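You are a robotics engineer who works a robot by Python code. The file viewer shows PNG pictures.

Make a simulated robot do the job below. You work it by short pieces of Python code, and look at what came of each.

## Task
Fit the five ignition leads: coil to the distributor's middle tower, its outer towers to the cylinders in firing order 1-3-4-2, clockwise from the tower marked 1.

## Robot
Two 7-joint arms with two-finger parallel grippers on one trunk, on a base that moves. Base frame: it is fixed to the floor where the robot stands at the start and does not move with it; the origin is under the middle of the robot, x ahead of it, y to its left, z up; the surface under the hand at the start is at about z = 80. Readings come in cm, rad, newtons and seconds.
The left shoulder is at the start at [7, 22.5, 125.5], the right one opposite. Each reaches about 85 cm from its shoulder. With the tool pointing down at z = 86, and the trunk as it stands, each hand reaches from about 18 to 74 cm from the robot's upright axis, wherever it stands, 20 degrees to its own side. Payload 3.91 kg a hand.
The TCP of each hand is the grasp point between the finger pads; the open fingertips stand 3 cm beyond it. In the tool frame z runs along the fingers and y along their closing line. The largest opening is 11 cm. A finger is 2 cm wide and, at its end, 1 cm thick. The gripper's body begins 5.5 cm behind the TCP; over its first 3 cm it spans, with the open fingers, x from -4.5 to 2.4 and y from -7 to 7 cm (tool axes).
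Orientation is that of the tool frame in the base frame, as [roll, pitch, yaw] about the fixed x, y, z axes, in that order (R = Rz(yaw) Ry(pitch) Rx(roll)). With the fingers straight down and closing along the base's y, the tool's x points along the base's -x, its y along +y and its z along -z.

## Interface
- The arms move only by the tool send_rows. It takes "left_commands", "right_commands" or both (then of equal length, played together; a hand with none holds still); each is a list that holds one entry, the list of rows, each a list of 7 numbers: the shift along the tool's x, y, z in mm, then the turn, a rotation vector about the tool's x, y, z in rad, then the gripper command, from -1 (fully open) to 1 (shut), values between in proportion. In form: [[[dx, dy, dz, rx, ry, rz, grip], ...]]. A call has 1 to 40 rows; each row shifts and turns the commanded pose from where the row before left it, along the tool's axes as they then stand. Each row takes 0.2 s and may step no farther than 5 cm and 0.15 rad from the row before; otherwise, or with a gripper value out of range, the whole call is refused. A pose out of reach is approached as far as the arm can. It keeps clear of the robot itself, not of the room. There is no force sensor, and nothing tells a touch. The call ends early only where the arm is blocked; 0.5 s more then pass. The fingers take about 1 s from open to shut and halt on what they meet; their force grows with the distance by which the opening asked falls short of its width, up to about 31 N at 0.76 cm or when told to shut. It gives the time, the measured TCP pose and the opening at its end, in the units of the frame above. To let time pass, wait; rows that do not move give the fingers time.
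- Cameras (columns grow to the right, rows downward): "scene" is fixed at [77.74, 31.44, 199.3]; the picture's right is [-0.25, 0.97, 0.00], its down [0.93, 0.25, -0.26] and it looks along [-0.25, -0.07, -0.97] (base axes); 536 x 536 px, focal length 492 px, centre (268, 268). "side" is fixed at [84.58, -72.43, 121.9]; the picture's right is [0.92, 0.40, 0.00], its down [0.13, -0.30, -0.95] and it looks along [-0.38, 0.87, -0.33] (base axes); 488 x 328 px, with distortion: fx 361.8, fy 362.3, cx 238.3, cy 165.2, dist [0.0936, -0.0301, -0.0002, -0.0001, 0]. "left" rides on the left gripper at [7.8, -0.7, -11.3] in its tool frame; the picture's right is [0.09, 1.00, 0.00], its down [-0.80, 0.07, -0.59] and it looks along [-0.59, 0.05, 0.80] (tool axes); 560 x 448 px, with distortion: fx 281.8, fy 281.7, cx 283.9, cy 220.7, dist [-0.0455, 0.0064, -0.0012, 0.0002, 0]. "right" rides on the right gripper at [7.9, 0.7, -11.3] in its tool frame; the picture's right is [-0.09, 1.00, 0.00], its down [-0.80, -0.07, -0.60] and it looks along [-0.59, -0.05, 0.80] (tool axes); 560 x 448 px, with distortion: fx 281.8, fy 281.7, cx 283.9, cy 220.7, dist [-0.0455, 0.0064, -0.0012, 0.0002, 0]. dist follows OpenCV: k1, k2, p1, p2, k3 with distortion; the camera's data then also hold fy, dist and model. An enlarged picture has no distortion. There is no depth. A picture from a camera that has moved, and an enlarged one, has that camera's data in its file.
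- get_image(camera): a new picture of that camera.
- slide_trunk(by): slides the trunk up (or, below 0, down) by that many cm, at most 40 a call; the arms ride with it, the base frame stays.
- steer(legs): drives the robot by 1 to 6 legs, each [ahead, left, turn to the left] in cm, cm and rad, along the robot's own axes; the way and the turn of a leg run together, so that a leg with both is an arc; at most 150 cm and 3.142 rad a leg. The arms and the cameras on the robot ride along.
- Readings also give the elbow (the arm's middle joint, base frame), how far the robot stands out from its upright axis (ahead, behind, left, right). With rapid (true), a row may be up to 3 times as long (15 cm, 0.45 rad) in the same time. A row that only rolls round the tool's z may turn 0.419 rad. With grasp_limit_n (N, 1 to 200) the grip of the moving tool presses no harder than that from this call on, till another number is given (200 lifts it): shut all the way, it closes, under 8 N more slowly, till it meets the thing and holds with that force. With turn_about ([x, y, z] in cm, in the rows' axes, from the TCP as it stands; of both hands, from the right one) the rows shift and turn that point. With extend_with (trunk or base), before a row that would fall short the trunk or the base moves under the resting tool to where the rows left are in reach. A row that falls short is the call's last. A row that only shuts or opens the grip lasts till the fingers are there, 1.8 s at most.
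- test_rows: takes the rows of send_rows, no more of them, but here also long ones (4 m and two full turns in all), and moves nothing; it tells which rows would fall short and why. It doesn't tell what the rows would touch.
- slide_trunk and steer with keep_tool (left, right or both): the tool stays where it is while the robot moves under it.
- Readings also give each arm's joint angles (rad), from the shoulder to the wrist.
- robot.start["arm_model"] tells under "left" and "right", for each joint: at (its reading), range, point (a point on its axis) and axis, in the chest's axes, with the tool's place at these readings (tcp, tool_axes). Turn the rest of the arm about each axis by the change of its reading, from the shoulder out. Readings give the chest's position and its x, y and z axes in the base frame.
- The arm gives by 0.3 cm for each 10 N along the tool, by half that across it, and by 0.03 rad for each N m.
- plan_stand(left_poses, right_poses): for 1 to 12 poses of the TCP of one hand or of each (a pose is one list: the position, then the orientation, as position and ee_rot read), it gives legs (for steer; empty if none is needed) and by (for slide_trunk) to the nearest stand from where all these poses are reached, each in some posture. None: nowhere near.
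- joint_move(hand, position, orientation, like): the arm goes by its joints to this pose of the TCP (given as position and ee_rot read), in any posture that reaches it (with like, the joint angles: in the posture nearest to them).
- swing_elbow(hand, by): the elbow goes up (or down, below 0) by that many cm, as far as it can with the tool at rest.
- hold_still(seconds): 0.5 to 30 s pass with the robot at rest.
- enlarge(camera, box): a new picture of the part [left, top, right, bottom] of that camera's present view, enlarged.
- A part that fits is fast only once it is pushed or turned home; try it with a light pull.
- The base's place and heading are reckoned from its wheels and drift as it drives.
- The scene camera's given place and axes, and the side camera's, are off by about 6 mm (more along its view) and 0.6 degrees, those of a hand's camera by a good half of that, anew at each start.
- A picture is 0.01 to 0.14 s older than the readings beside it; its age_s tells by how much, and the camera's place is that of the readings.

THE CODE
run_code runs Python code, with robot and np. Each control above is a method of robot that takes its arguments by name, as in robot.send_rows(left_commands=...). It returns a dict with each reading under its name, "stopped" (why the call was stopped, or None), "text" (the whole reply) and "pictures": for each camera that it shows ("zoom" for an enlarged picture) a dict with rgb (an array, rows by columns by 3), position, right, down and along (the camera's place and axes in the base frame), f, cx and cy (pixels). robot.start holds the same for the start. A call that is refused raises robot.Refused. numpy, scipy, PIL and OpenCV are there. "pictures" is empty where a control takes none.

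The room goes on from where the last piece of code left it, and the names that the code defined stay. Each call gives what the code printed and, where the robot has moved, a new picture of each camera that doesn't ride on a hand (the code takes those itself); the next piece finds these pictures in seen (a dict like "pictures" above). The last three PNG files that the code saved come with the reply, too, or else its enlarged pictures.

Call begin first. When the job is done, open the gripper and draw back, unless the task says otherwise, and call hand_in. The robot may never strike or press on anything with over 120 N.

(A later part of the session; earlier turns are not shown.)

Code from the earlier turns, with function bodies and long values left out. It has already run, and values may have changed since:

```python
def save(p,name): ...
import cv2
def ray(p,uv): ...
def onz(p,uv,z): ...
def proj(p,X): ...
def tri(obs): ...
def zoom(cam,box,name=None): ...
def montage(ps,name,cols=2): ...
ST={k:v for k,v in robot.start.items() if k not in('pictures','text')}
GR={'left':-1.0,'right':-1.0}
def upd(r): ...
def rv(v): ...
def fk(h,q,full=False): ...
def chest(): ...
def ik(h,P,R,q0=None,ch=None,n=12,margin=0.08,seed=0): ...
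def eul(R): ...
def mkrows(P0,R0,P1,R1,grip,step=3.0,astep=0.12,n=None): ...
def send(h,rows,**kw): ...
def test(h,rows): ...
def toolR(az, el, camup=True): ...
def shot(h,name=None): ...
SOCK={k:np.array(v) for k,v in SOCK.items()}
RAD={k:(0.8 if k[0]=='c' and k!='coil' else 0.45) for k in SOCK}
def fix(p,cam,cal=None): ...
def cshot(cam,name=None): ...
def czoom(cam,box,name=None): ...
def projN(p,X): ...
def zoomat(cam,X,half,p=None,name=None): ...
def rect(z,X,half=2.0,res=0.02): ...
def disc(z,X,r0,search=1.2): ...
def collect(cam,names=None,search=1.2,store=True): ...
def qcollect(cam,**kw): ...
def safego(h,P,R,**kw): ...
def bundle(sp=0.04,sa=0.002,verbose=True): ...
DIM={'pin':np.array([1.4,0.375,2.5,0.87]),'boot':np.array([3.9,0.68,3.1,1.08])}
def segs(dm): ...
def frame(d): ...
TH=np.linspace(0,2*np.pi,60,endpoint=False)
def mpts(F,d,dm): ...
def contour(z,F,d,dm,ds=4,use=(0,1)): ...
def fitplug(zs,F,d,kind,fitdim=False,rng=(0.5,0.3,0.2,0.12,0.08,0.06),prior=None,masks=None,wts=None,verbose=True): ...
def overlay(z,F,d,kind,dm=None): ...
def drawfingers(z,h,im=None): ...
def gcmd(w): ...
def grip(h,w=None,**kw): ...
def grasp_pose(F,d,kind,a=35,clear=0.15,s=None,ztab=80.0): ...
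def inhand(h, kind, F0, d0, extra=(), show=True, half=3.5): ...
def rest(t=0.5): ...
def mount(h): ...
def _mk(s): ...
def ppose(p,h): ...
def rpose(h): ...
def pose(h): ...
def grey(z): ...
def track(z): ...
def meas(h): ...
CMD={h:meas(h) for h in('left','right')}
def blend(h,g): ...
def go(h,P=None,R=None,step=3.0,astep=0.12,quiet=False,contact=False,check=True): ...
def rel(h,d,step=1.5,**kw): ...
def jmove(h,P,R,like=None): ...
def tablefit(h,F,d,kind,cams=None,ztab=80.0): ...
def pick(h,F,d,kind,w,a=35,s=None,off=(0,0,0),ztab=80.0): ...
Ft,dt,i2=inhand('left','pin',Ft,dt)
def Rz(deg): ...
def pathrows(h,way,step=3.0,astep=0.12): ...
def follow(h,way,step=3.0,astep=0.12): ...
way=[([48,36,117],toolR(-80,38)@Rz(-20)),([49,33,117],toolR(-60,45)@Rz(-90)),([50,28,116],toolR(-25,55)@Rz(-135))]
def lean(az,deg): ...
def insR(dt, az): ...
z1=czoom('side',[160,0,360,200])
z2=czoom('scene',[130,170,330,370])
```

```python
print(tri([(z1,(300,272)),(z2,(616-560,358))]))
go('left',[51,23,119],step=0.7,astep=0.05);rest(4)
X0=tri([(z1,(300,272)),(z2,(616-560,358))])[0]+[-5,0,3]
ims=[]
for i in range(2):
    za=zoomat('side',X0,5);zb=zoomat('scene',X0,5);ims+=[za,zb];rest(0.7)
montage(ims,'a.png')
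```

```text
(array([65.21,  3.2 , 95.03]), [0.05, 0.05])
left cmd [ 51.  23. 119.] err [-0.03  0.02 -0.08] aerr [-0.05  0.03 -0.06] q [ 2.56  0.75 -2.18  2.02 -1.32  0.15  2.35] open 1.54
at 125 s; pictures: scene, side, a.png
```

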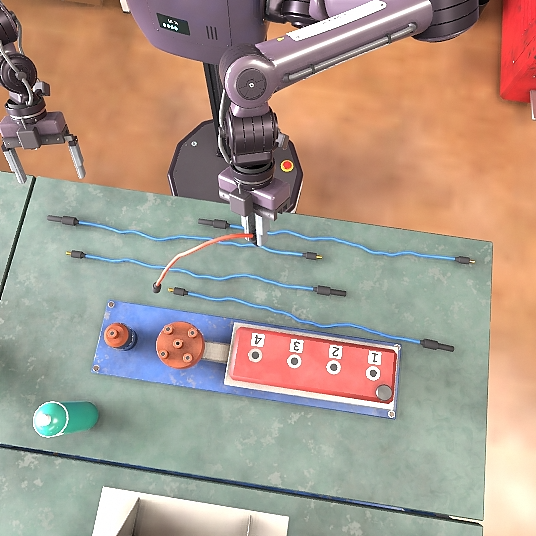

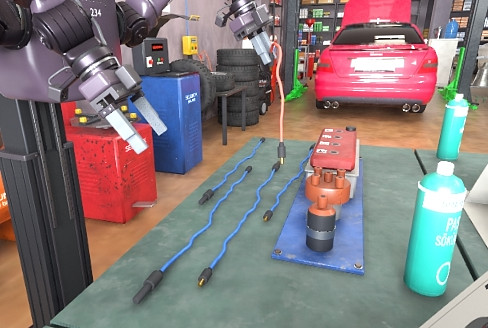

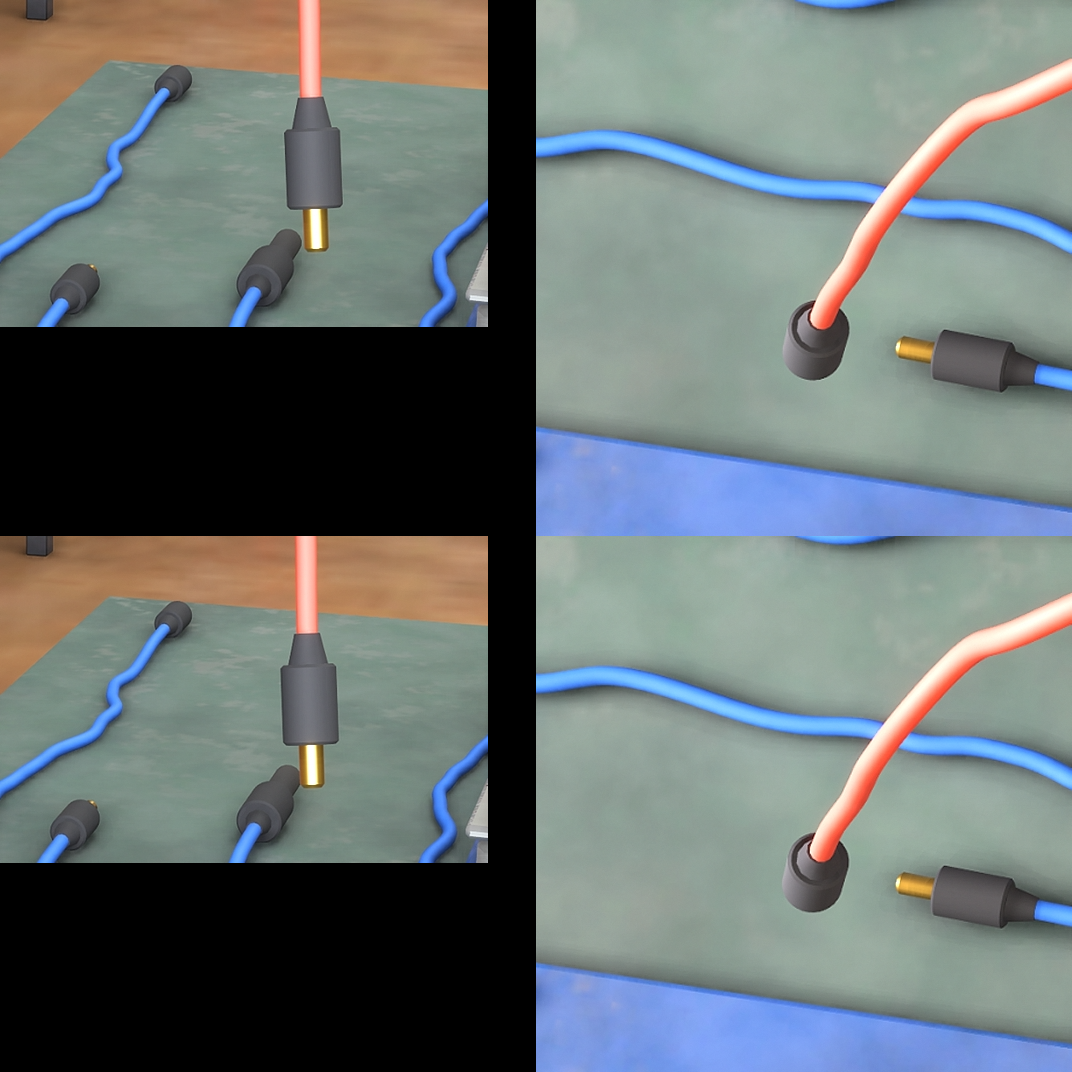

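```python
za=zoomat('side',X0,5);zb=zoomat('scene',X0,5)
Fh,_=tri([(za,(310,205)),(zb,(811-536,888-536))]);Ch,_=tri([(za,(308,97)),(zb,(825-536,852-536))]);dh=(Fh-Ch)/np.linalg.norm(Fh-Ch);print(Fh,dh)
Fh,dh,_=fitplug([za,zb],Fh,dh,'pin')
def air_pose(F,d,az,a=35,Ft=(0.7,0,3.45)):
    R0=toolR(az,90-a,False);ax=np.cross([0,0,-1],d);n=np.linalg.norm(ax);R=rv(ax/n*np.arctan2(n,-d[2]))@R0
    return F-R@np.array(Ft),R
Pa,Ra=air_pose(Fh,dh,40);print(Pa,Ra[:,2])
back=np.array([-np.cos(np.radians(40)),-np.sin(np.radians(40)),0])
grip('right',4.0)
follow('right',[(Pa+back*9,Ra),(Pa+back*4,Ra)],step=2)
zr=zoomat('right',Fh,4);za=zoomat('side',Fh,5);zb=zoomat('scene',Fh,5)
Fh,dh,_=fitplug([zr,za,zb],Fh,dh,'pin')
montage([overlay(z,Fh,dh,'pin') for z in(zr,za,zb)]+[shot('right')],'a.png')
```

```text
[62.36  3.81 96.69] [ 0.16 -0.28 -0.95]
pin F [62.15  3.69 96.68] d [0.148, -0.25, -0.957] dim  med res 0.001 [118, 86]
[60.59  3.6  99.83] [ 0.56  0.16 -0.81]
right opening 3.97
right cmd [53.7  -2.18 99.83] err [-0.1  -0.12 -0.3 ] aerr [ 0.18  0.1  -0.07] q [ 1.87  0.41 -2.03  1.89 -0.92 -0.42  2.2 ] open 3.97
right cmd [57.53  1.03 99.83] err [ 0.23 -0.09  0.14] aerr [ 0.09  0.1  -0.08] q [ 1.84  0.28 -2.01  1.68 -0.91 -0.35  2.14] open 3.97
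pin F [62.12  3.85 96.67] d [0.146, -0.246, -0.958] dim  med res 0.013 [114, 118, 83]
at 136 s; pictures: scene, side, a.png
```

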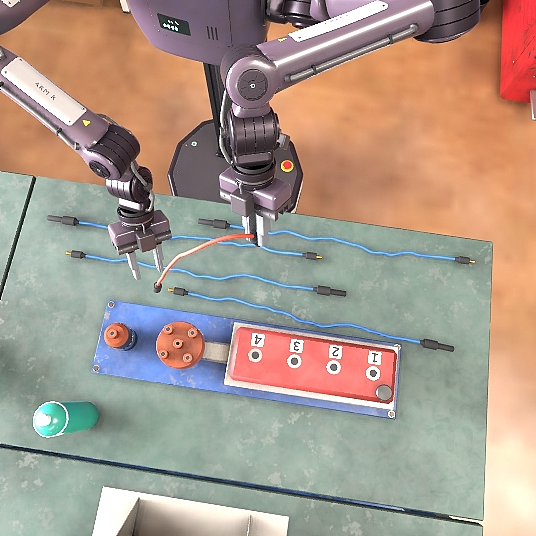

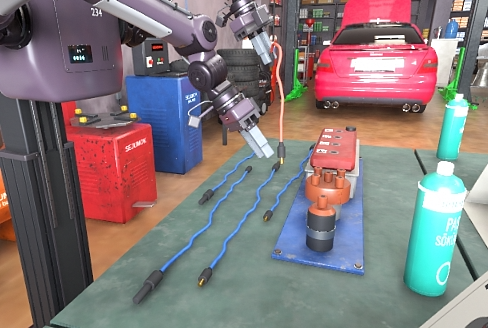

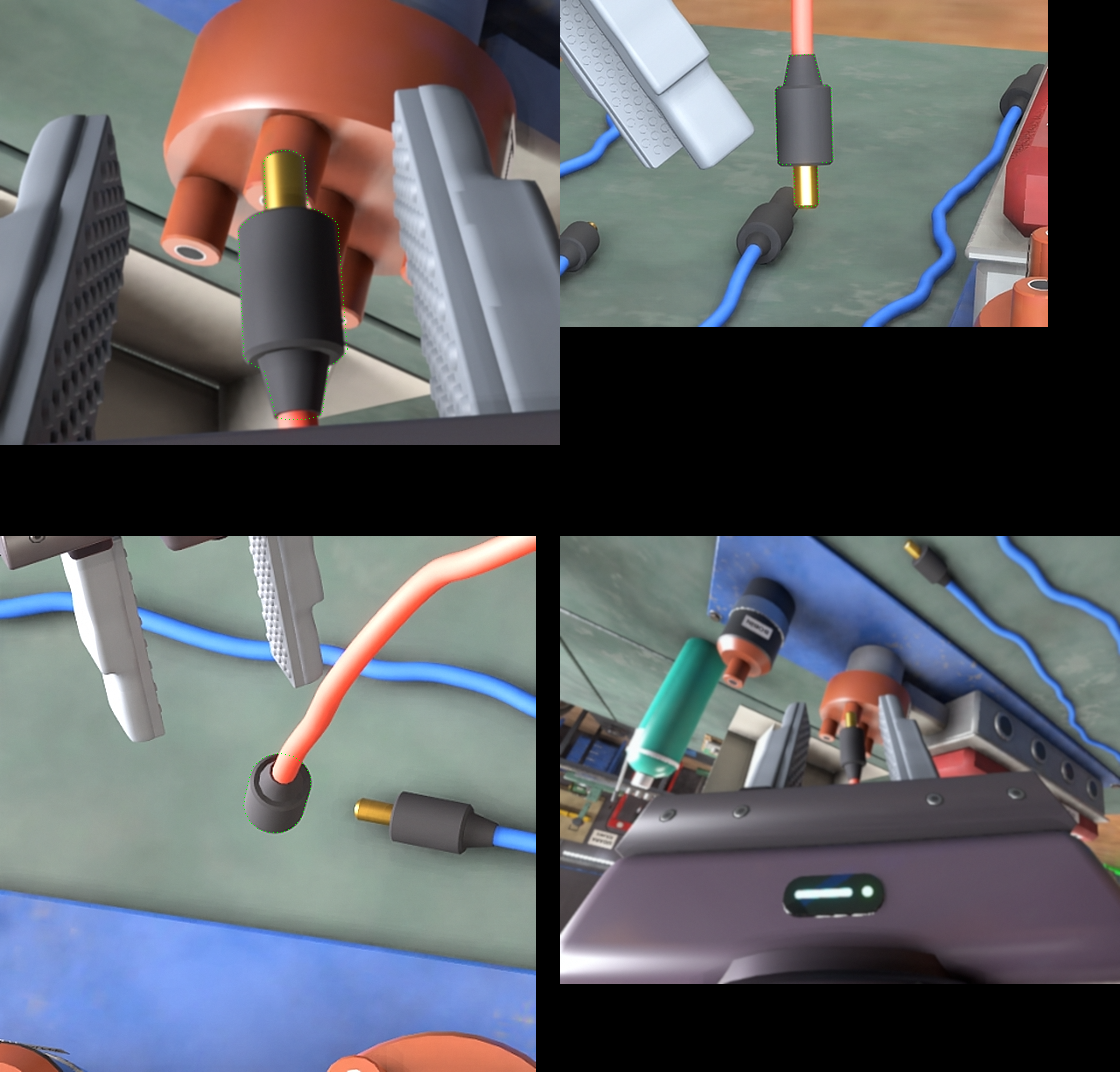

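```python
Pa,Ra=air_pose(Fh,dh,40)
go('right',Pa,Ra,step=0.7);rest(1)
FtR,dtR,i1=inhand('right','pin',np.array([0.7,0,3.45]),np.array([0.574,0,0.819]),extra=['scene'])
montage(i1+[zoomat('side',Fh+[0,0,3],8),zoomat('left',Fh,5)],'a.png')
```

```text
right cmd [60.57  3.74 99.83] err [0.02 0.05 0.11] aerr [-0.04  0.11 -0.07] q [ 1.82  0.17 -2.    1.51 -0.89 -0.28  2.11] open 3.97
in hand F [ 0.81 -0.02  3.66] d [0.569, 0.008, 0.822] a 34.7 tip [ 1.61 -0.01  4.81]
at 142 s; pictures: scene, side, a.png
```

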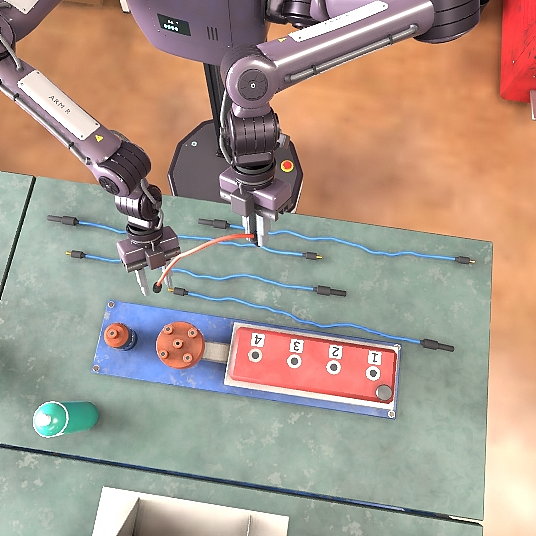

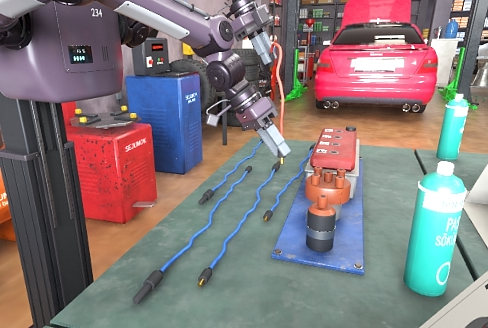

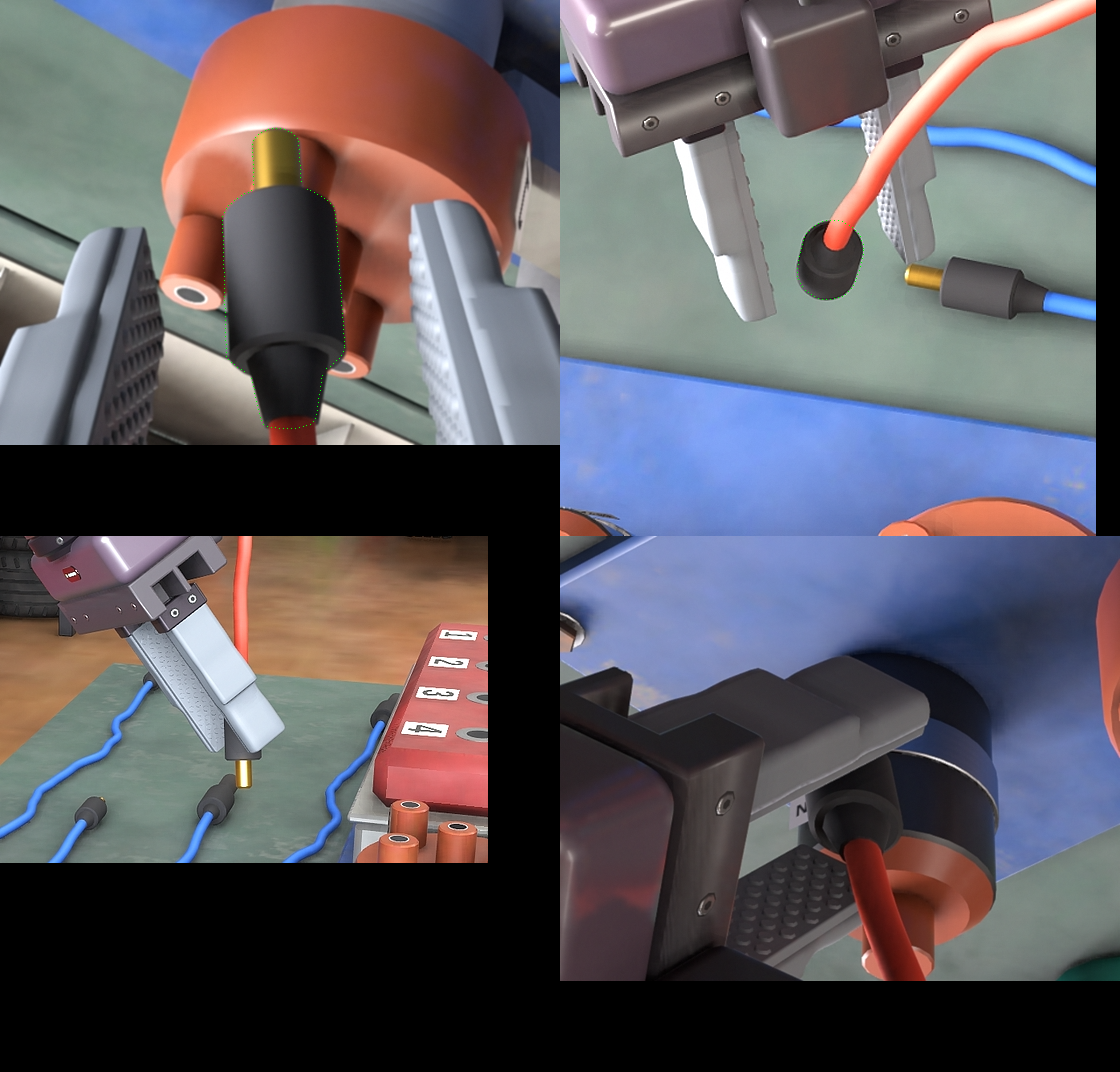

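```python
grip('right')
FtR,dtR,i1=inhand('right','pin',FtR,dtR,extra=['scene'])
FtL,dtL,i2=inhand('left','pin',Ft,dt)
def go2(PL,RL,PR,RR,step=2.0,astep=0.08):
    T={'left':(np.array(PL,float),RL),'right':(np.array(PR,float),RR)}
    n=max(len(mkrows(*CMD[h],*T[h],0,step,astep)) for h in T)
    rows={h:mkrows(*CMD[h],*T[h],GR[h],n=n) for h in T}
    t=robot.test_rows(left_commands=[rows['left'][:40]],right_commands=[rows['right'][:40]])['text']
    if 'every row is in reach' not in t: print('NOT RUN',t);raise RuntimeError('reach')
    for i in range(0,n,40): r=upd(robot.send_rows(left_commands=[rows['left'][i:i+40]],right_commands=[rows['right'][i:i+40]]))
    for h in T:
        CMD[h]=T[h];Pm,Rm=meas(h);print(h,T[h][0],'err',Pm-T[h][0],'q',np.array(ST[h+'_joint angles']));blend(h,0.5)
def plugpose(F,Ft,dt,az):
    R=insR(dt,az);return np.array(F,float)-R@Ft,R
PL,RL=plugpose(SOCK['mid']+[-8,2,7],FtL,dtL,-25);PR,RR=plugpose(SOCK['coil']+[-8,0,6],FtR,dtR,30)
go2(PL,RL,PR,RR)
FtR,dtR,i1=inhand('right','pin',FtR,dtR,extra=['side'])
FtL,dtL,i2=inhand('left','pin',FtL,dtL,extra=['side'])
montage(i1+i2,'a.png')
```

```text
right opening 1.63
in hand F [ 0.77 -0.02  3.72] d [0.571, -0.019, 0.821] a 34.8 tip [ 1.57 -0.04  4.87]
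in hand F [0.02 0.12 5.21] d [0.635, -0.0, 0.772] a 39.4 tip [0.91 0.12 6.29]
left [ 60.72  13.98 103.2 ] err [-0.13  0.1  -0.09] q [ 1.99  0.77 -2.17  1.83 -0.64 -0.18  2.15]
right [ 63.98  -4.52 101.64] err [-0.12 -0.25  0.12] q [ 1.79  0.49 -1.95  1.53 -0.77 -0.1   2.11]
in hand F [ 0.67 -0.03  3.73] d [0.569, -0.001, 0.822] a 34.7 tip [ 1.47 -0.03  4.88]
in hand F [0.22 0.08 4.74] d [0.618, 0.006, 0.786] a 38.1 tip [1.08 0.09 5.84]
at 150 s; pictures: scene, side, a.png
```

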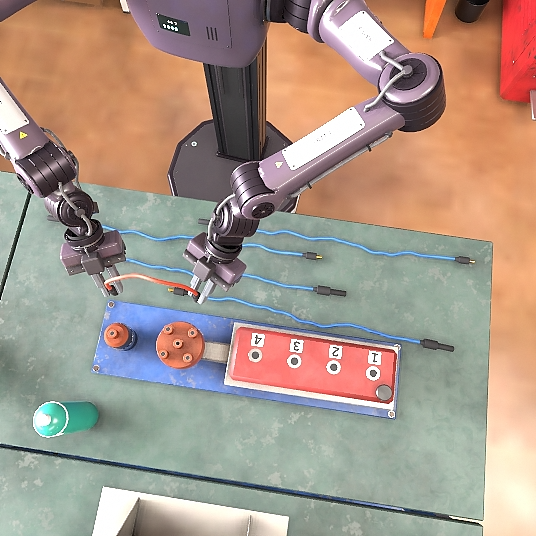

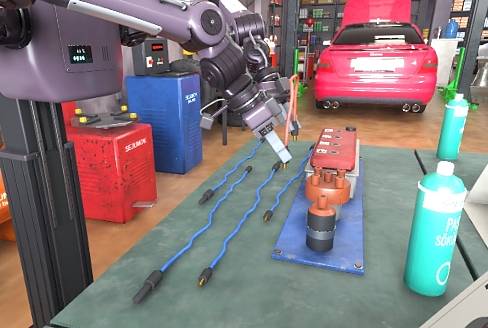

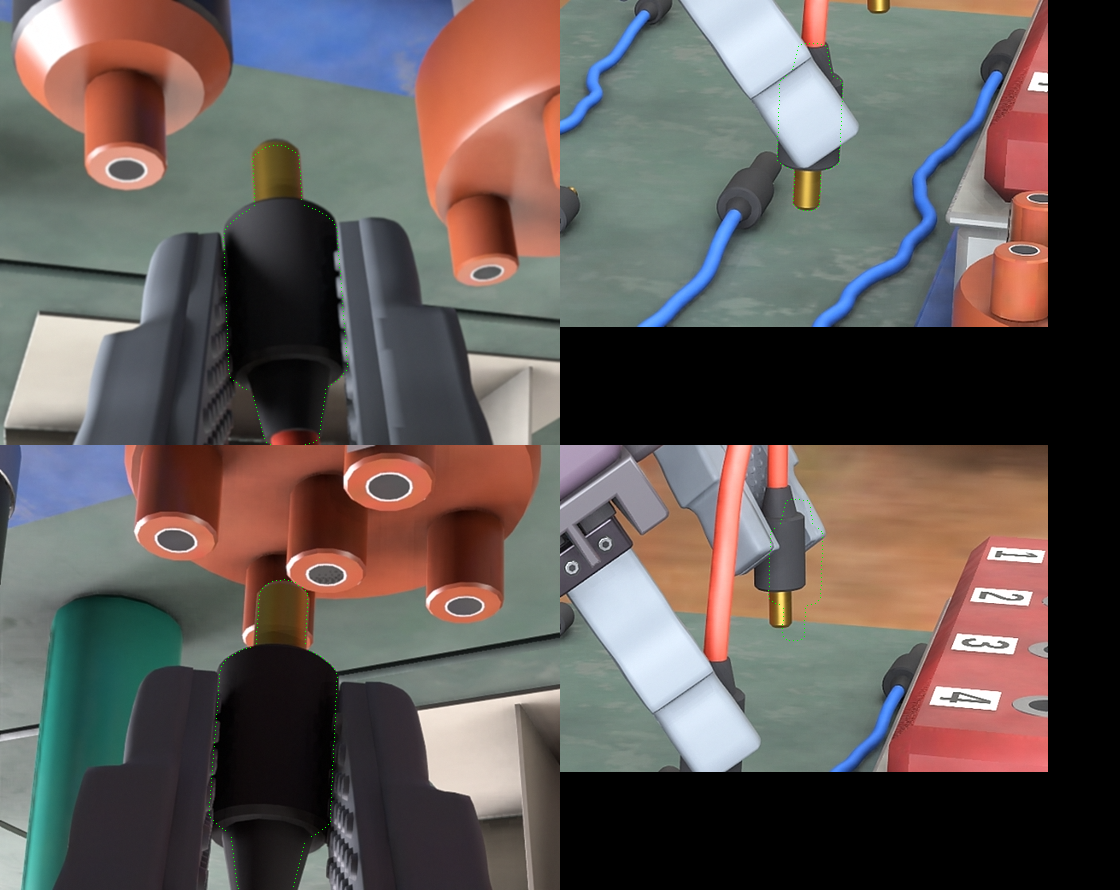

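```python
P,R=pose('left');zl=zoomat('left',P+R@FtL,3.5);zd=zoomat('side',P+R@FtL,3.5)
tip,e=tri([(zl,(283,586-445)),(zd,(781-560,625-445))]);print(R.T@(tip-P),e)
F0=R.T@(tip-P)-1.4*np.array([0.59,0,0.807])
FtL,dtL,i2=inhand('left','pin',F0,np.array([0.59,0,0.807]),extra=['side'])
montage(i2,'a.png')
```

```text
[1.53 0.03 4.73] [0.05, 0.05]
in hand F [0.49 0.04 4.05] d [0.584, 0.024, 0.811] a 35.8 tip [1.3  0.07 5.19]
at 150 s; pictures: a.png
```

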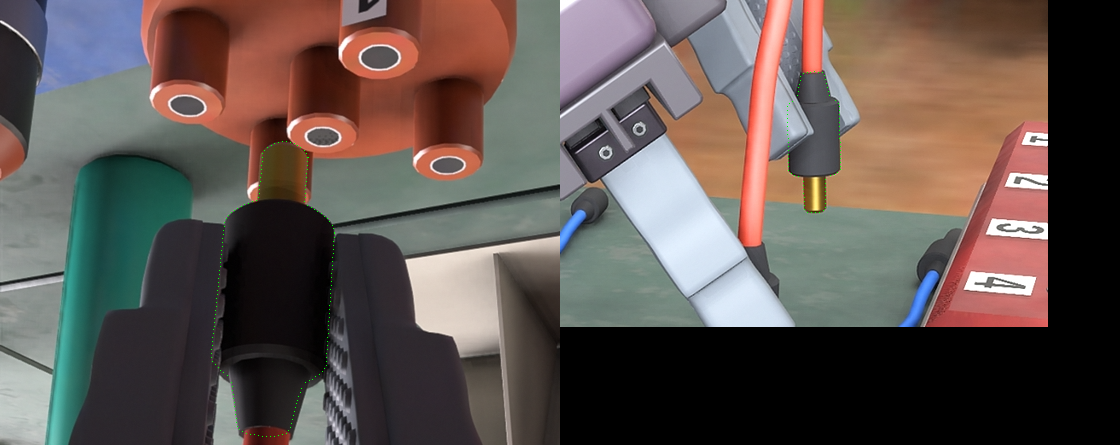

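```python
HOLD={'left':['pin',FtL,dtL],'right':['pin',FtR,dtR]}
def anchored(cam,X,name,half=3.5,search=0.5):
    z=zoomat(cam,X,half)
    if z is None: return None
    Xc,r_,e,sc,im=disc(z,SOCK[name],RAD[name],search);ok=abs(r_/RAD[name]-1)<0.15 and e<0.04
    sh=SOCK[name]-Xc;v=Xc-z['position'];v/=np.linalg.norm(v);sh=sh-(sh@v)*v
    print('  ',cam,'disc shift',sh,'r %.2f e %.3f'%(r_,e),'' if ok else 'BAD')
    z=dict(z);z['shift']=sh if ok else np.zeros(3);z['position']=z['position']+z['shift'];return z
def mark(im,z,name):
    c=projN(z,SOCK[name]+RAD[name]*np.c_[np.cos(TH),np.sin(TH),0*TH][::2])
    for u,v in c: cv2.circle(im,(int(round(u)),int(round(v))),0,(0,255,255),-1)
    return im
def align(h,name,cams,wts=None):
    kind,Ft,dt=HOLD[h];L=DIM[kind][0];P,R=CMD[h];F=P+R@Ft;d=R@dt
    zs=[anchored(c,F+d*L*0.5,name,3.5 if kind=='pin' else 5) for c in cams];zs=[z for z in zs if z is not None]
    zh=zs[0];Pp,Rp=ppose(zh,h);Pp=Pp+zh['shift'];F0=Pp+Rp@Ft;d0=Rp@dt
    F,d,_=fitplug(zs,F0,d0,kind,rng=(0.3,0.2,0.12,0.08,0.06),prior=lambda F,d:np.r_[0.03*(F-F0),0.3*(d-d0)],verbose=False,wts=wts)
    tip=F+L*d;print(h,name,'tip-socket',tip-SOCK[name],'tilt deg',np.degrees(d[:2]),'| hand-cam only',F0+L*d0-SOCK[name],'| cmd',P+R@(Ft+L*dt)-SOCK[name],'| in hand',Rp.T@(F-Pp),Rp.T@d)
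    return tip-SOCK[name],d,[mark(overlay(z,F,d,kind),z,name) for z in zs]
PL,RL=plugpose(SOCK['mid']+[0,0,5],FtL,dtL,-25);PR,RR=plugpose(SOCK['coil']+[0,0,5],FtR,dtR,30)
go2(PL,RL,PR,RR)
go2(PL-[0,0,2.0],RL,PR-[0,0,2.6],RR,step=1);rest()
e,d,i1=align('right','coil',['right','side'])
e2,d2,i2=align('left','mid',['left','side'])
montage(i1+i2,'a.png')
```

```text
left [ 69.99  11.58 100.74] err [-0.22 -0.02 -0.06] q [ 1.85  0.48 -2.14  1.34 -0.62  0.06  2.11]
right [ 71.87  -4.49 100.59] err [ 0.09  0.04 -0.12] q [ 1.73  0.28 -1.99  1.1  -0.72  0.08  1.99]
left [69.99 11.58 98.74] err [ 0.01 -0.09 -0.14] q [ 1.8   0.47 -2.14  1.31 -0.59  0.04  2.1 ]
right [71.87 -4.49 97.99] err [ 0.04  0.05 -0.01] q [ 1.68  0.27 -2.    1.08 -0.69  0.06  1.97]
   right disc shift [0.02 0.11 0.09] r 0.43 e 0.003 
   side disc shift [ 0.   -0.   -0.01] r 0.43 e 0.012 
right coil tip-socket [-0.13  0.11  1.  ] tilt deg [-0.29 -0.05] | hand-cam only [-0.01  0.17  1.02] | cmd [0.02 0.02 0.99] | in hand [ 0.79 -0.03  3.68] [0.57 0.   0.82]
   left disc shift [-0.02  0.18 -0.12] r 0.44 e 0.005 
   side disc shift [0.01 0.   0.01] r 0.44 e 0.052 BAD
left mid tip-socket [-0.17  0.04  1.5 ] tilt deg [ 0.34 -0.86] | hand-cam only [-0.02 -0.    1.37] | cmd [-0.   -0.05  1.53] | in hand [0.55 0.02 3.85] [0.57 0.01 0.82]
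at 154 s; pictures: scene, side, a.png
```

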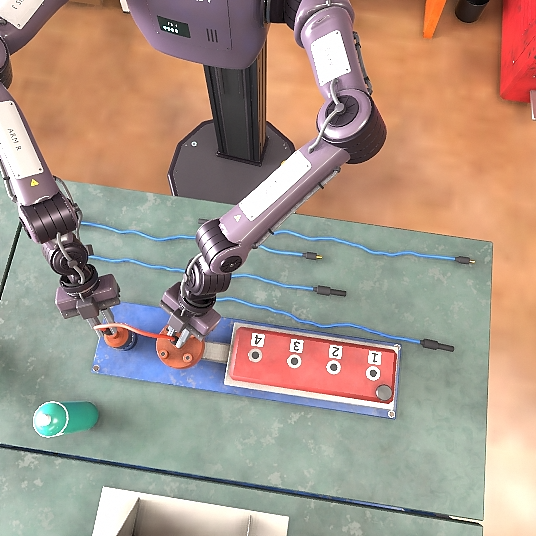

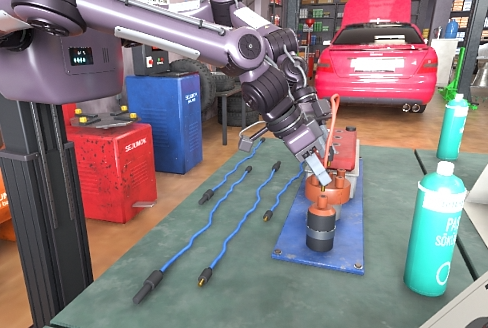

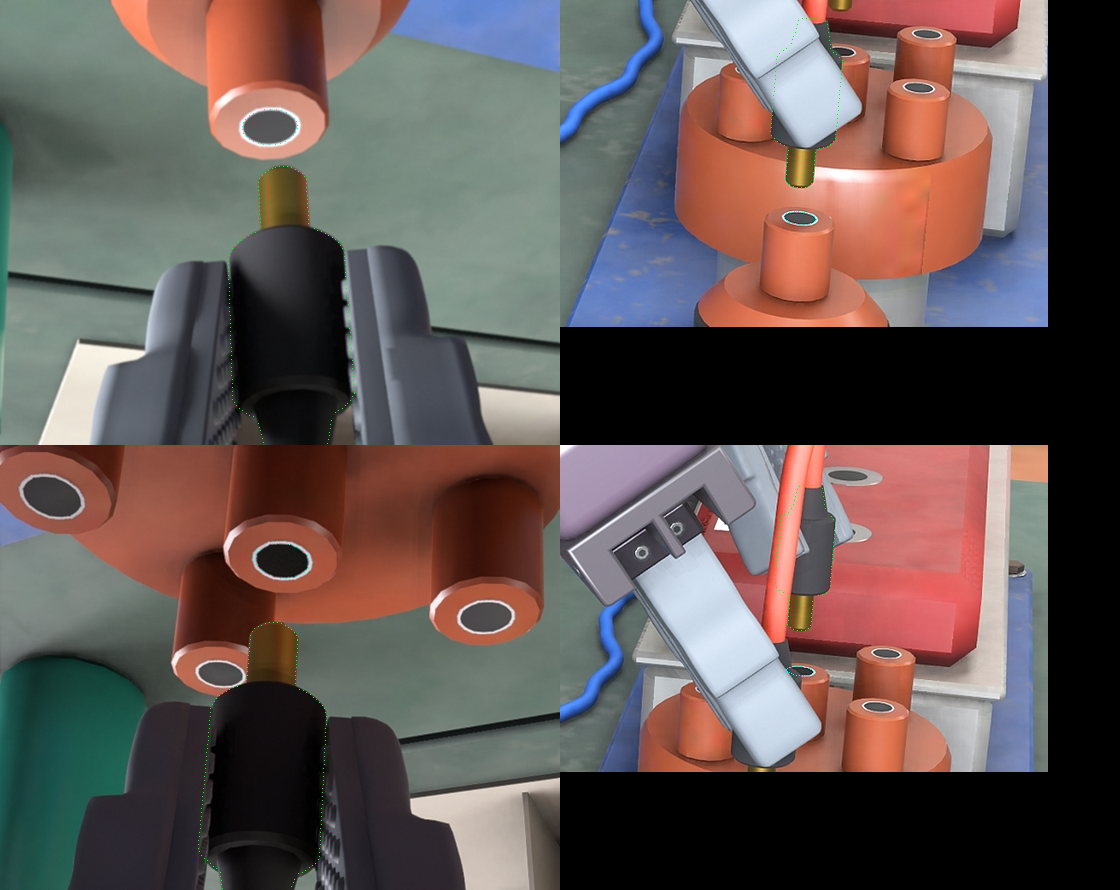

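```python
def nudge(h,d,step=0.4):
    e=go(h,CMD[h][0]+np.array(d,float),None,step=step,quiet=True,contact=True,check=False);rest();return e
nudge('right',[-e[0],-e[1],0.7-e[2]])
e,d,i1=align('right','coil',['right','side'])
nudge('right',[-e[0],-e[1],0])
HOLD['right'][1]=np.array([0.79,-0.03,3.68])
def depth(h,name,cams,gap):
    # fit the plug near its commanded depth; gap = expected height of the barrel face above the socket
    kind,Ft,dt=HOLD[h];F0=SOCK[name]+[0,0,max(gap,0)];zs=[zoomat(c,F0+[0,0,0.5],3.5 if kind=='pin' else 5) for c in cams]
    return zs
ims=[];gap=e[2]+1.4
for dz in (0.7,0.4,0.4):
    er=nudge('right',[0,0,-dz]);gap-=dz;print('gap cmd %.2f'%gap,'err',er,ST['right_opening']);ims+=depth('right','coil',['right','side'],gap)
montage(ims,'a.png')
```

```text
right disc shift [-0.01  0.08  0.04] r 0.43 e 0.003 
   side disc shift [ 0.   -0.01 -0.01] r 0.43 e 0.015 
right coil tip-socket [-0.01 -0.05  0.7 ] tilt deg [-0.2 -0.1] | hand-cam only [0.08 0.   0.74] | cmd [ 0.15 -0.09  0.7 ] | in hand [ 0.78 -0.03  3.7 ] [0.57 0.   0.82]
gap cmd 1.40 err [-0.03  0.04 -0.04] 1.63
gap cmd 1.00 err [-0.03 -0.03  0.03] 1.63
gap cmd 0.60 err [-0.08  0.02  0.14] 1.63
at 160 s; pictures: scene, side, a.png
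```

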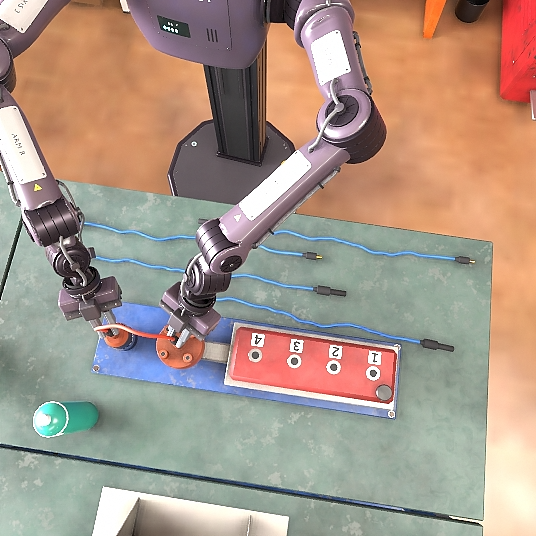

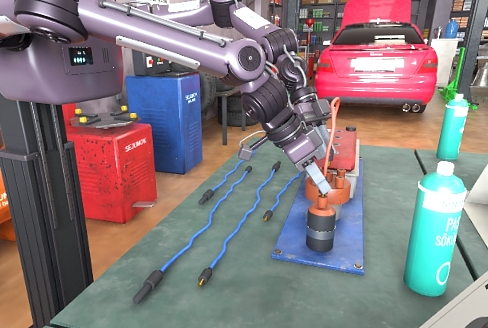

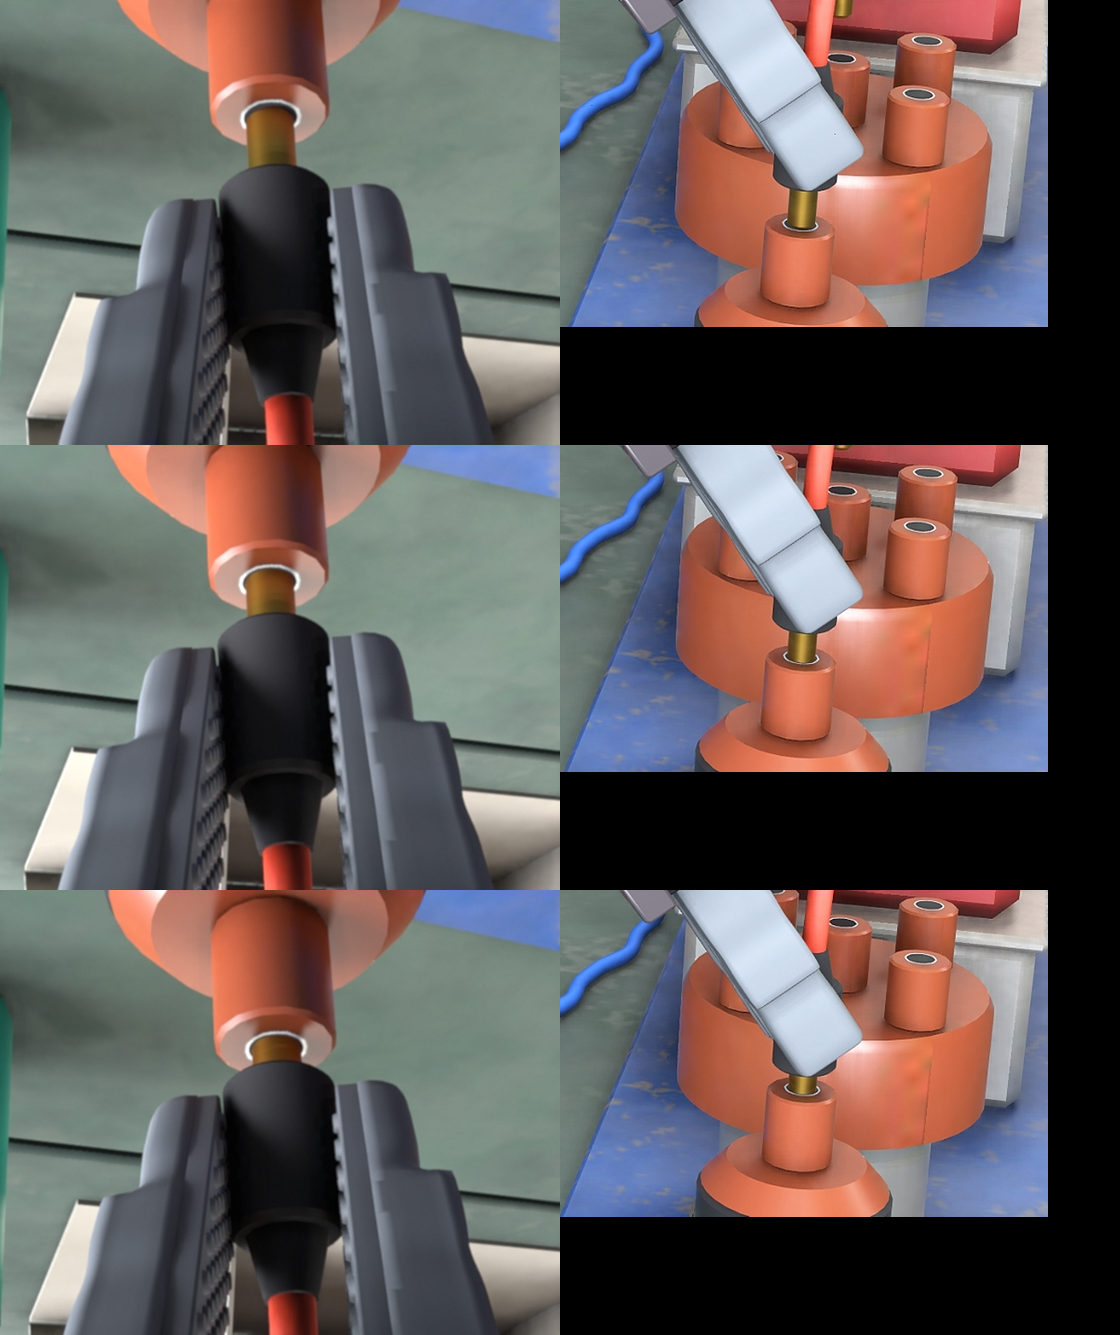

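```python
def gapfit(h,name,cams,g0):
    kind,Ft,dt=HOLD[h];F0=SOCK[name]+[0,0,max(g0,0)];out=[];ims=[]
    for c in cams:
        z=zoomat(c,SOCK[name]+[0,0,1],3.5 if kind=='pin' else 5)
        ims.append(z)
    return ims
ims=[]
for dz in (0.3,0.3,0.3):
    er=nudge('right',[0,0,-dz]);gap-=dz;print('gap cmd %.2f'%gap,'err',er,ST['right_opening']);ims+=gapfit('right','coil',['right','side'],gap)
montage(ims,'a.png')
```

```text
gap cmd 0.30 err [-0.04 -0.03  0.35] 1.63
gap cmd -0.00 err [-0.08 -0.02  0.61] 1.63
gap cmd -0.30 err [-0.1   0.02  0.78] 1.63
at 162 s; pictures: scene, side, a.png
```

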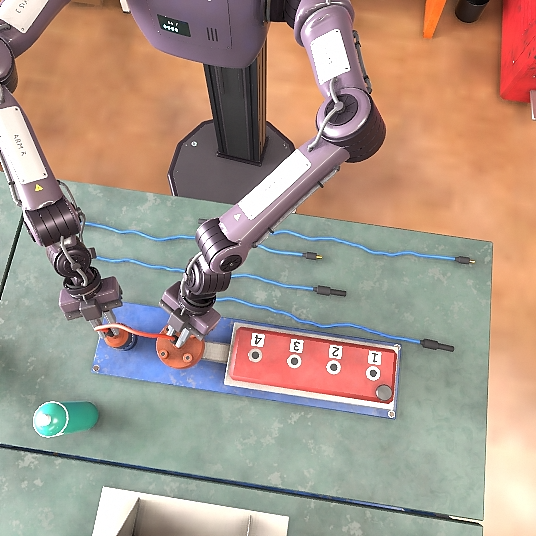

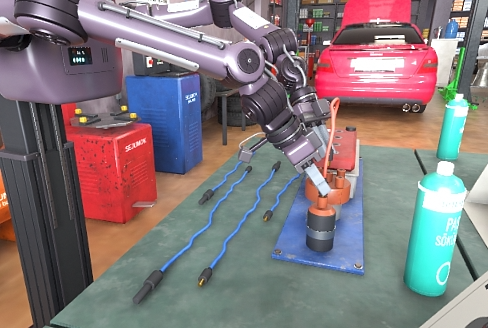

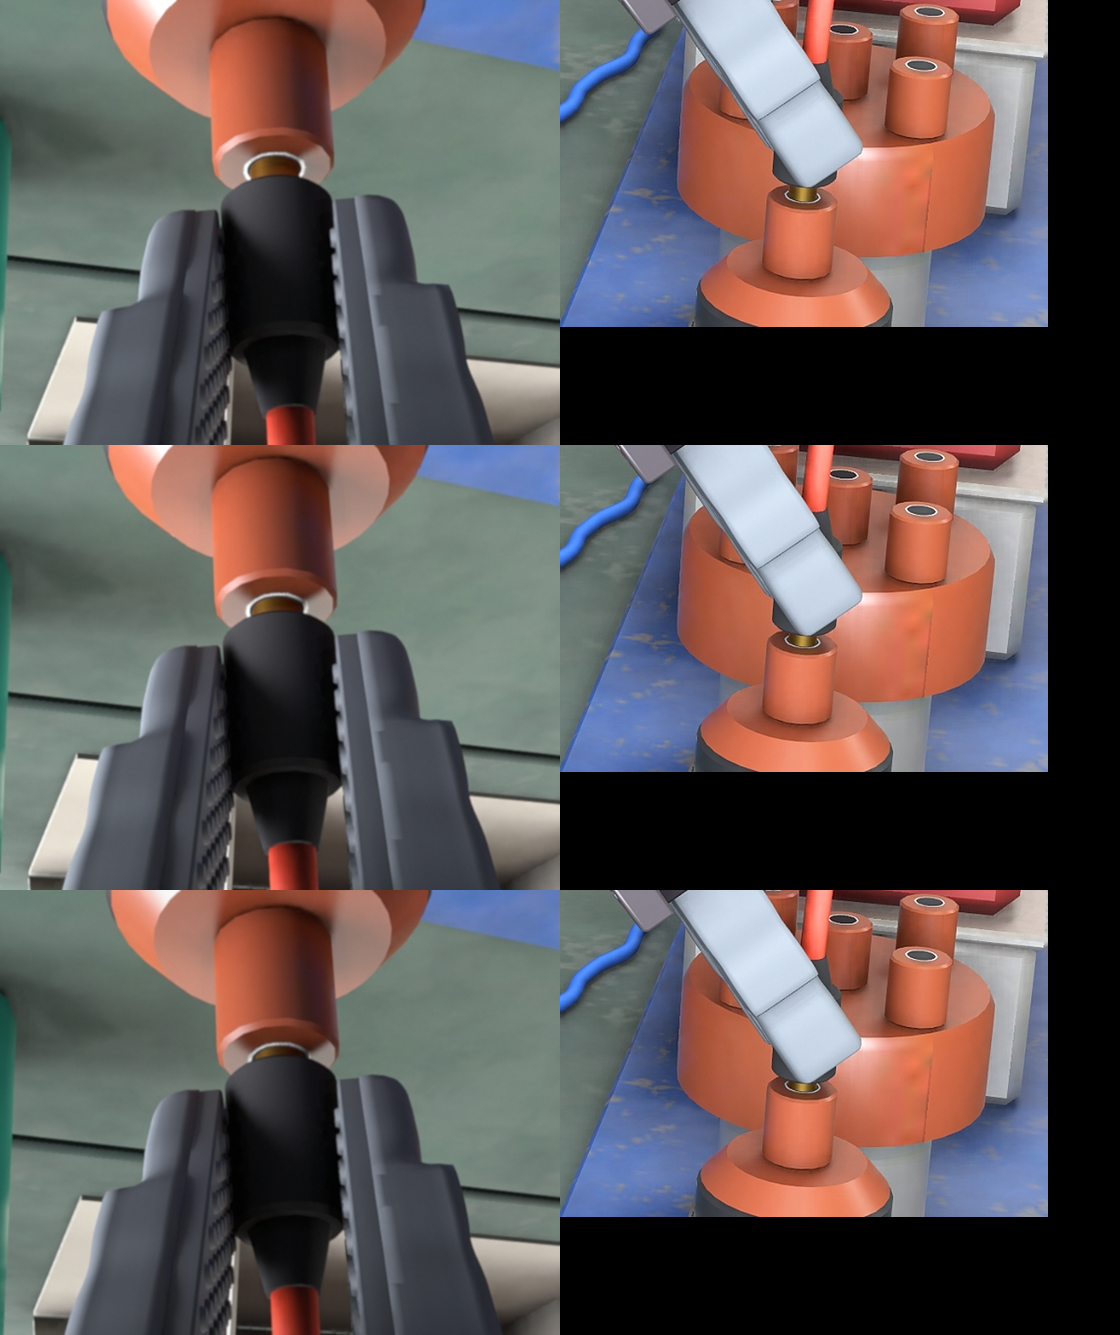

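```python
def fwd(h):
    z=CMD[h][1][:,2].copy();z[2]=0;return z/np.linalg.norm(z)
ims=[]
for dz,df in ((0.15,0.15),(0.2,0.05),(0.2,0.05)):
    er=nudge('right',np.array([0,0,-dz])+df*fwd('right'));gap-=dz;print('gap cmd %.2f'%gap,'err',er,'true gap %.2f'%(gap+er[2]),ST['right_opening']);ims+=gapfit('right','coil',['right','side'],gap)
    if gap+er[2]<0.15: break
montage(ims,'a.png')
```

```text
gap cmd -0.45 err [-0.18  0.03  0.53] true gap 0.08 1.63
at 164 s; pictures: scene, side, a.png
```

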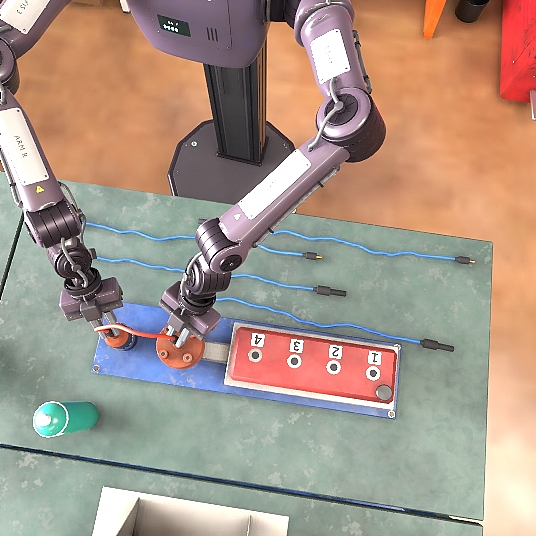

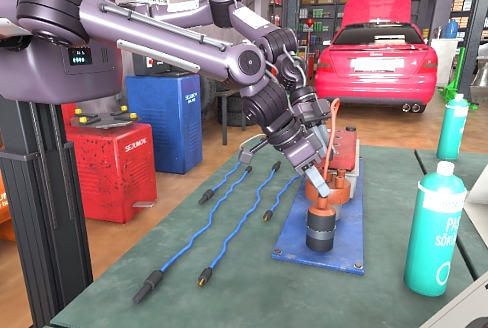

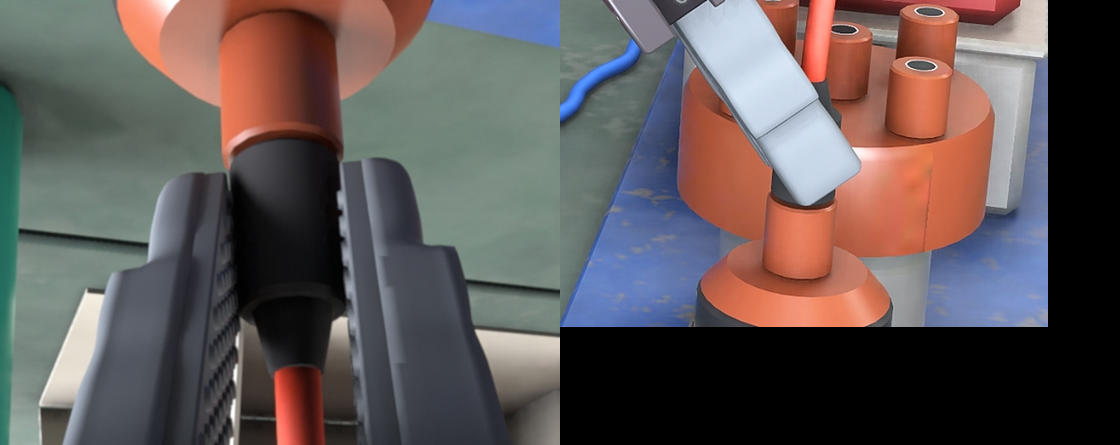

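```python
er=nudge('right',np.array([0,0,0.45+0.25])-0.15*fwd('right'));print('pull',er);i1=gapfit('right','coil',['right','side'],0)
er=nudge('right',[0,0,-0.25]);print('neutral',er)
HOLD['left'][1]=np.array([0.55,0.02,3.85]);HOLD['left'][2]=np.array([0.572,0.01,0.82])
nudge('left',[0.17,-0.04,-0.7])
e,d,i2=align('left','mid',['left','side'])
montage(i1+i2,'a.png')
```

```text
pull [ 0.02  0.05 -0.13]
neutral [0.01 0.04 0.12]
   left disc shift [-0.04  0.08 -0.09] r 0.44 e 0.006 
   side disc shift [-0.02 -0.   -0.  ] r 0.41 e 0.019 
left mid tip-socket [-0.   -0.06  0.88] tilt deg [ 0.52 -1.86] | hand-cam only [-0.03 -0.05  0.91] | cmd [ 0.02 -0.06  0.96] | in hand [0.55 0.04 3.89] [ 0.57 -0.    0.83]
at 167 s; pictures: scene, side, a.png
```

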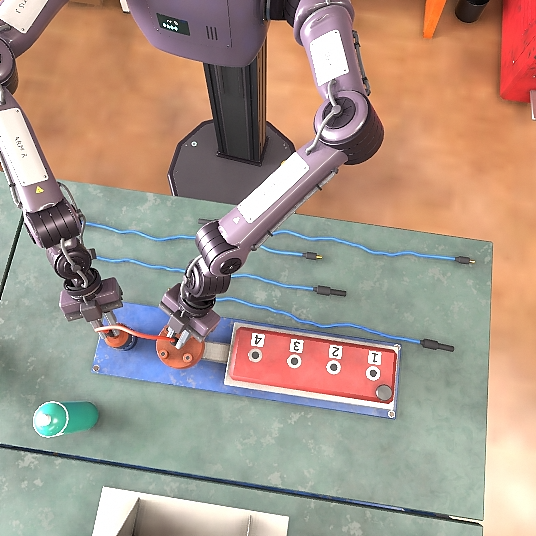

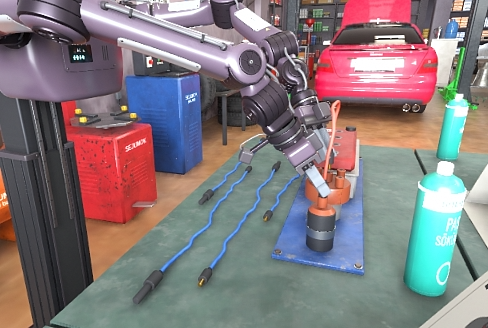

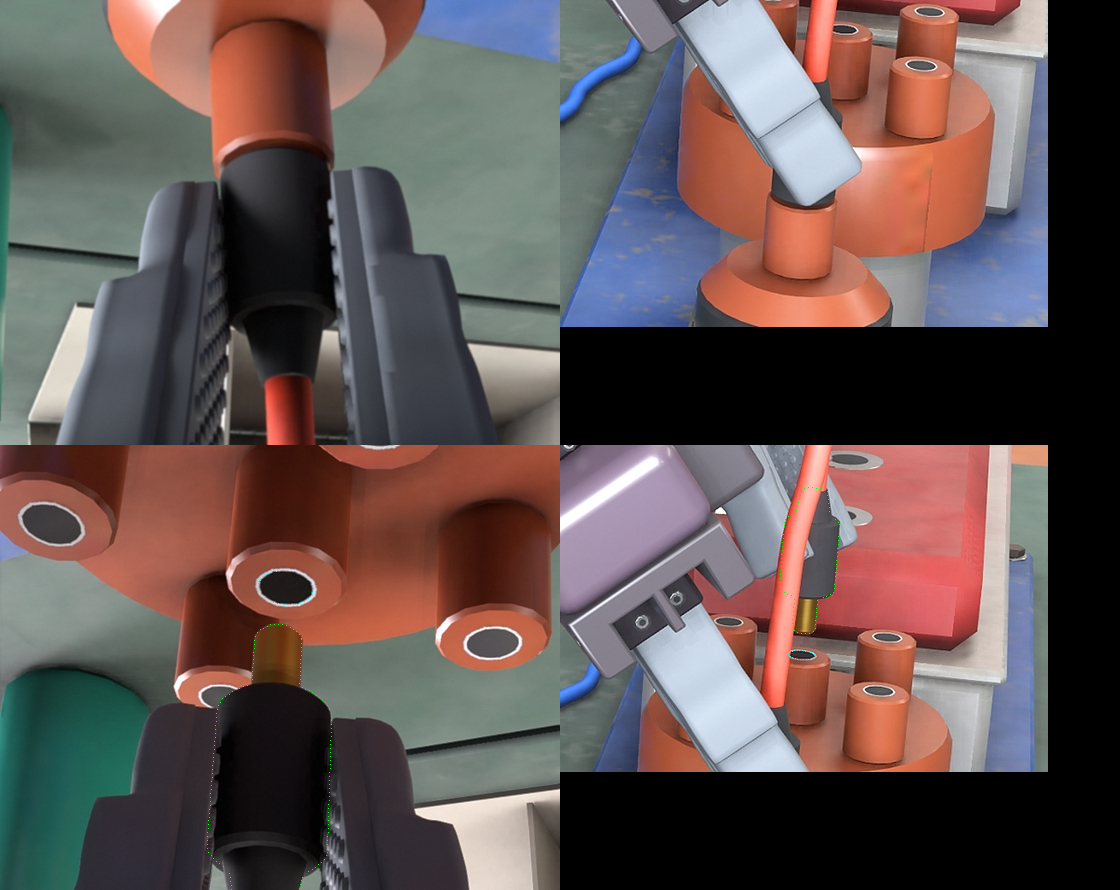

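```python
def retilt(h,az=None):
    kind,Ft,dt=HOLD[h];L=DIM[kind][0];P,R=CMD[h];tip=P+R@(Ft+L*dt)
    az=np.degrees(np.arctan2(R[1,2],R[0,2])) if az is None else az
    R2=insR(dt,az);go(h,tip-R2@(Ft+L*dt),R2,quiet=True);rest()
HOLD['left'][2]=np.array([0.572,0.0,0.82]);retilt('left',-25)
e,d,i2=align('left','mid',['left','side'])
def enter(h,name,e,cams,upto=0.85):
    # from the measured tip offset e: centre and go down until the barrel face is 'upto' above the socket
    L=DIM[HOLD[h][0]][0];nudge(h,[-e[0],-e[1],0]);gap=e[2]+L;ims=[]
    for g in [L-0.1,L-0.35]+list(np.linspace(L-0.35,upto,max(2,int((L-upto)/0.6)+1))[1:]):
        er=nudge(h,[0,0,g-gap]);gap=g;print('gap cmd %.2f'%gap,'err',er)
        if er[2]>0.28: print('resisted');break
    return gap,gapfit(h,name,cams,gap)
gap,i3=enter('left','mid',e,['left','side'])
montage(i2+i3,'a.png')
```

```text
left disc shift [-0.06  0.07 -0.11] r 0.44 e 0.005 
   side disc shift [-0.02 -0.   -0.  ] r 0.41 e 0.024 
left mid tip-socket [-0.   -0.06  0.84] tilt deg [0.61 0.62] | hand-cam only [-0.01 -0.07  0.85] | cmd [ 0.02 -0.1   0.96] | in hand [0.56 0.02 3.86] [0.57 0.01 0.82]
gap cmd 1.30 err [ 0.01 -0.03  0.01]
gap cmd 1.05 err [-0.01 -0.    0.18]
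gap cmd 0.85 err [-0.04 -0.11  0.16]
at 172 s; pictures: scene, side, a.png
```

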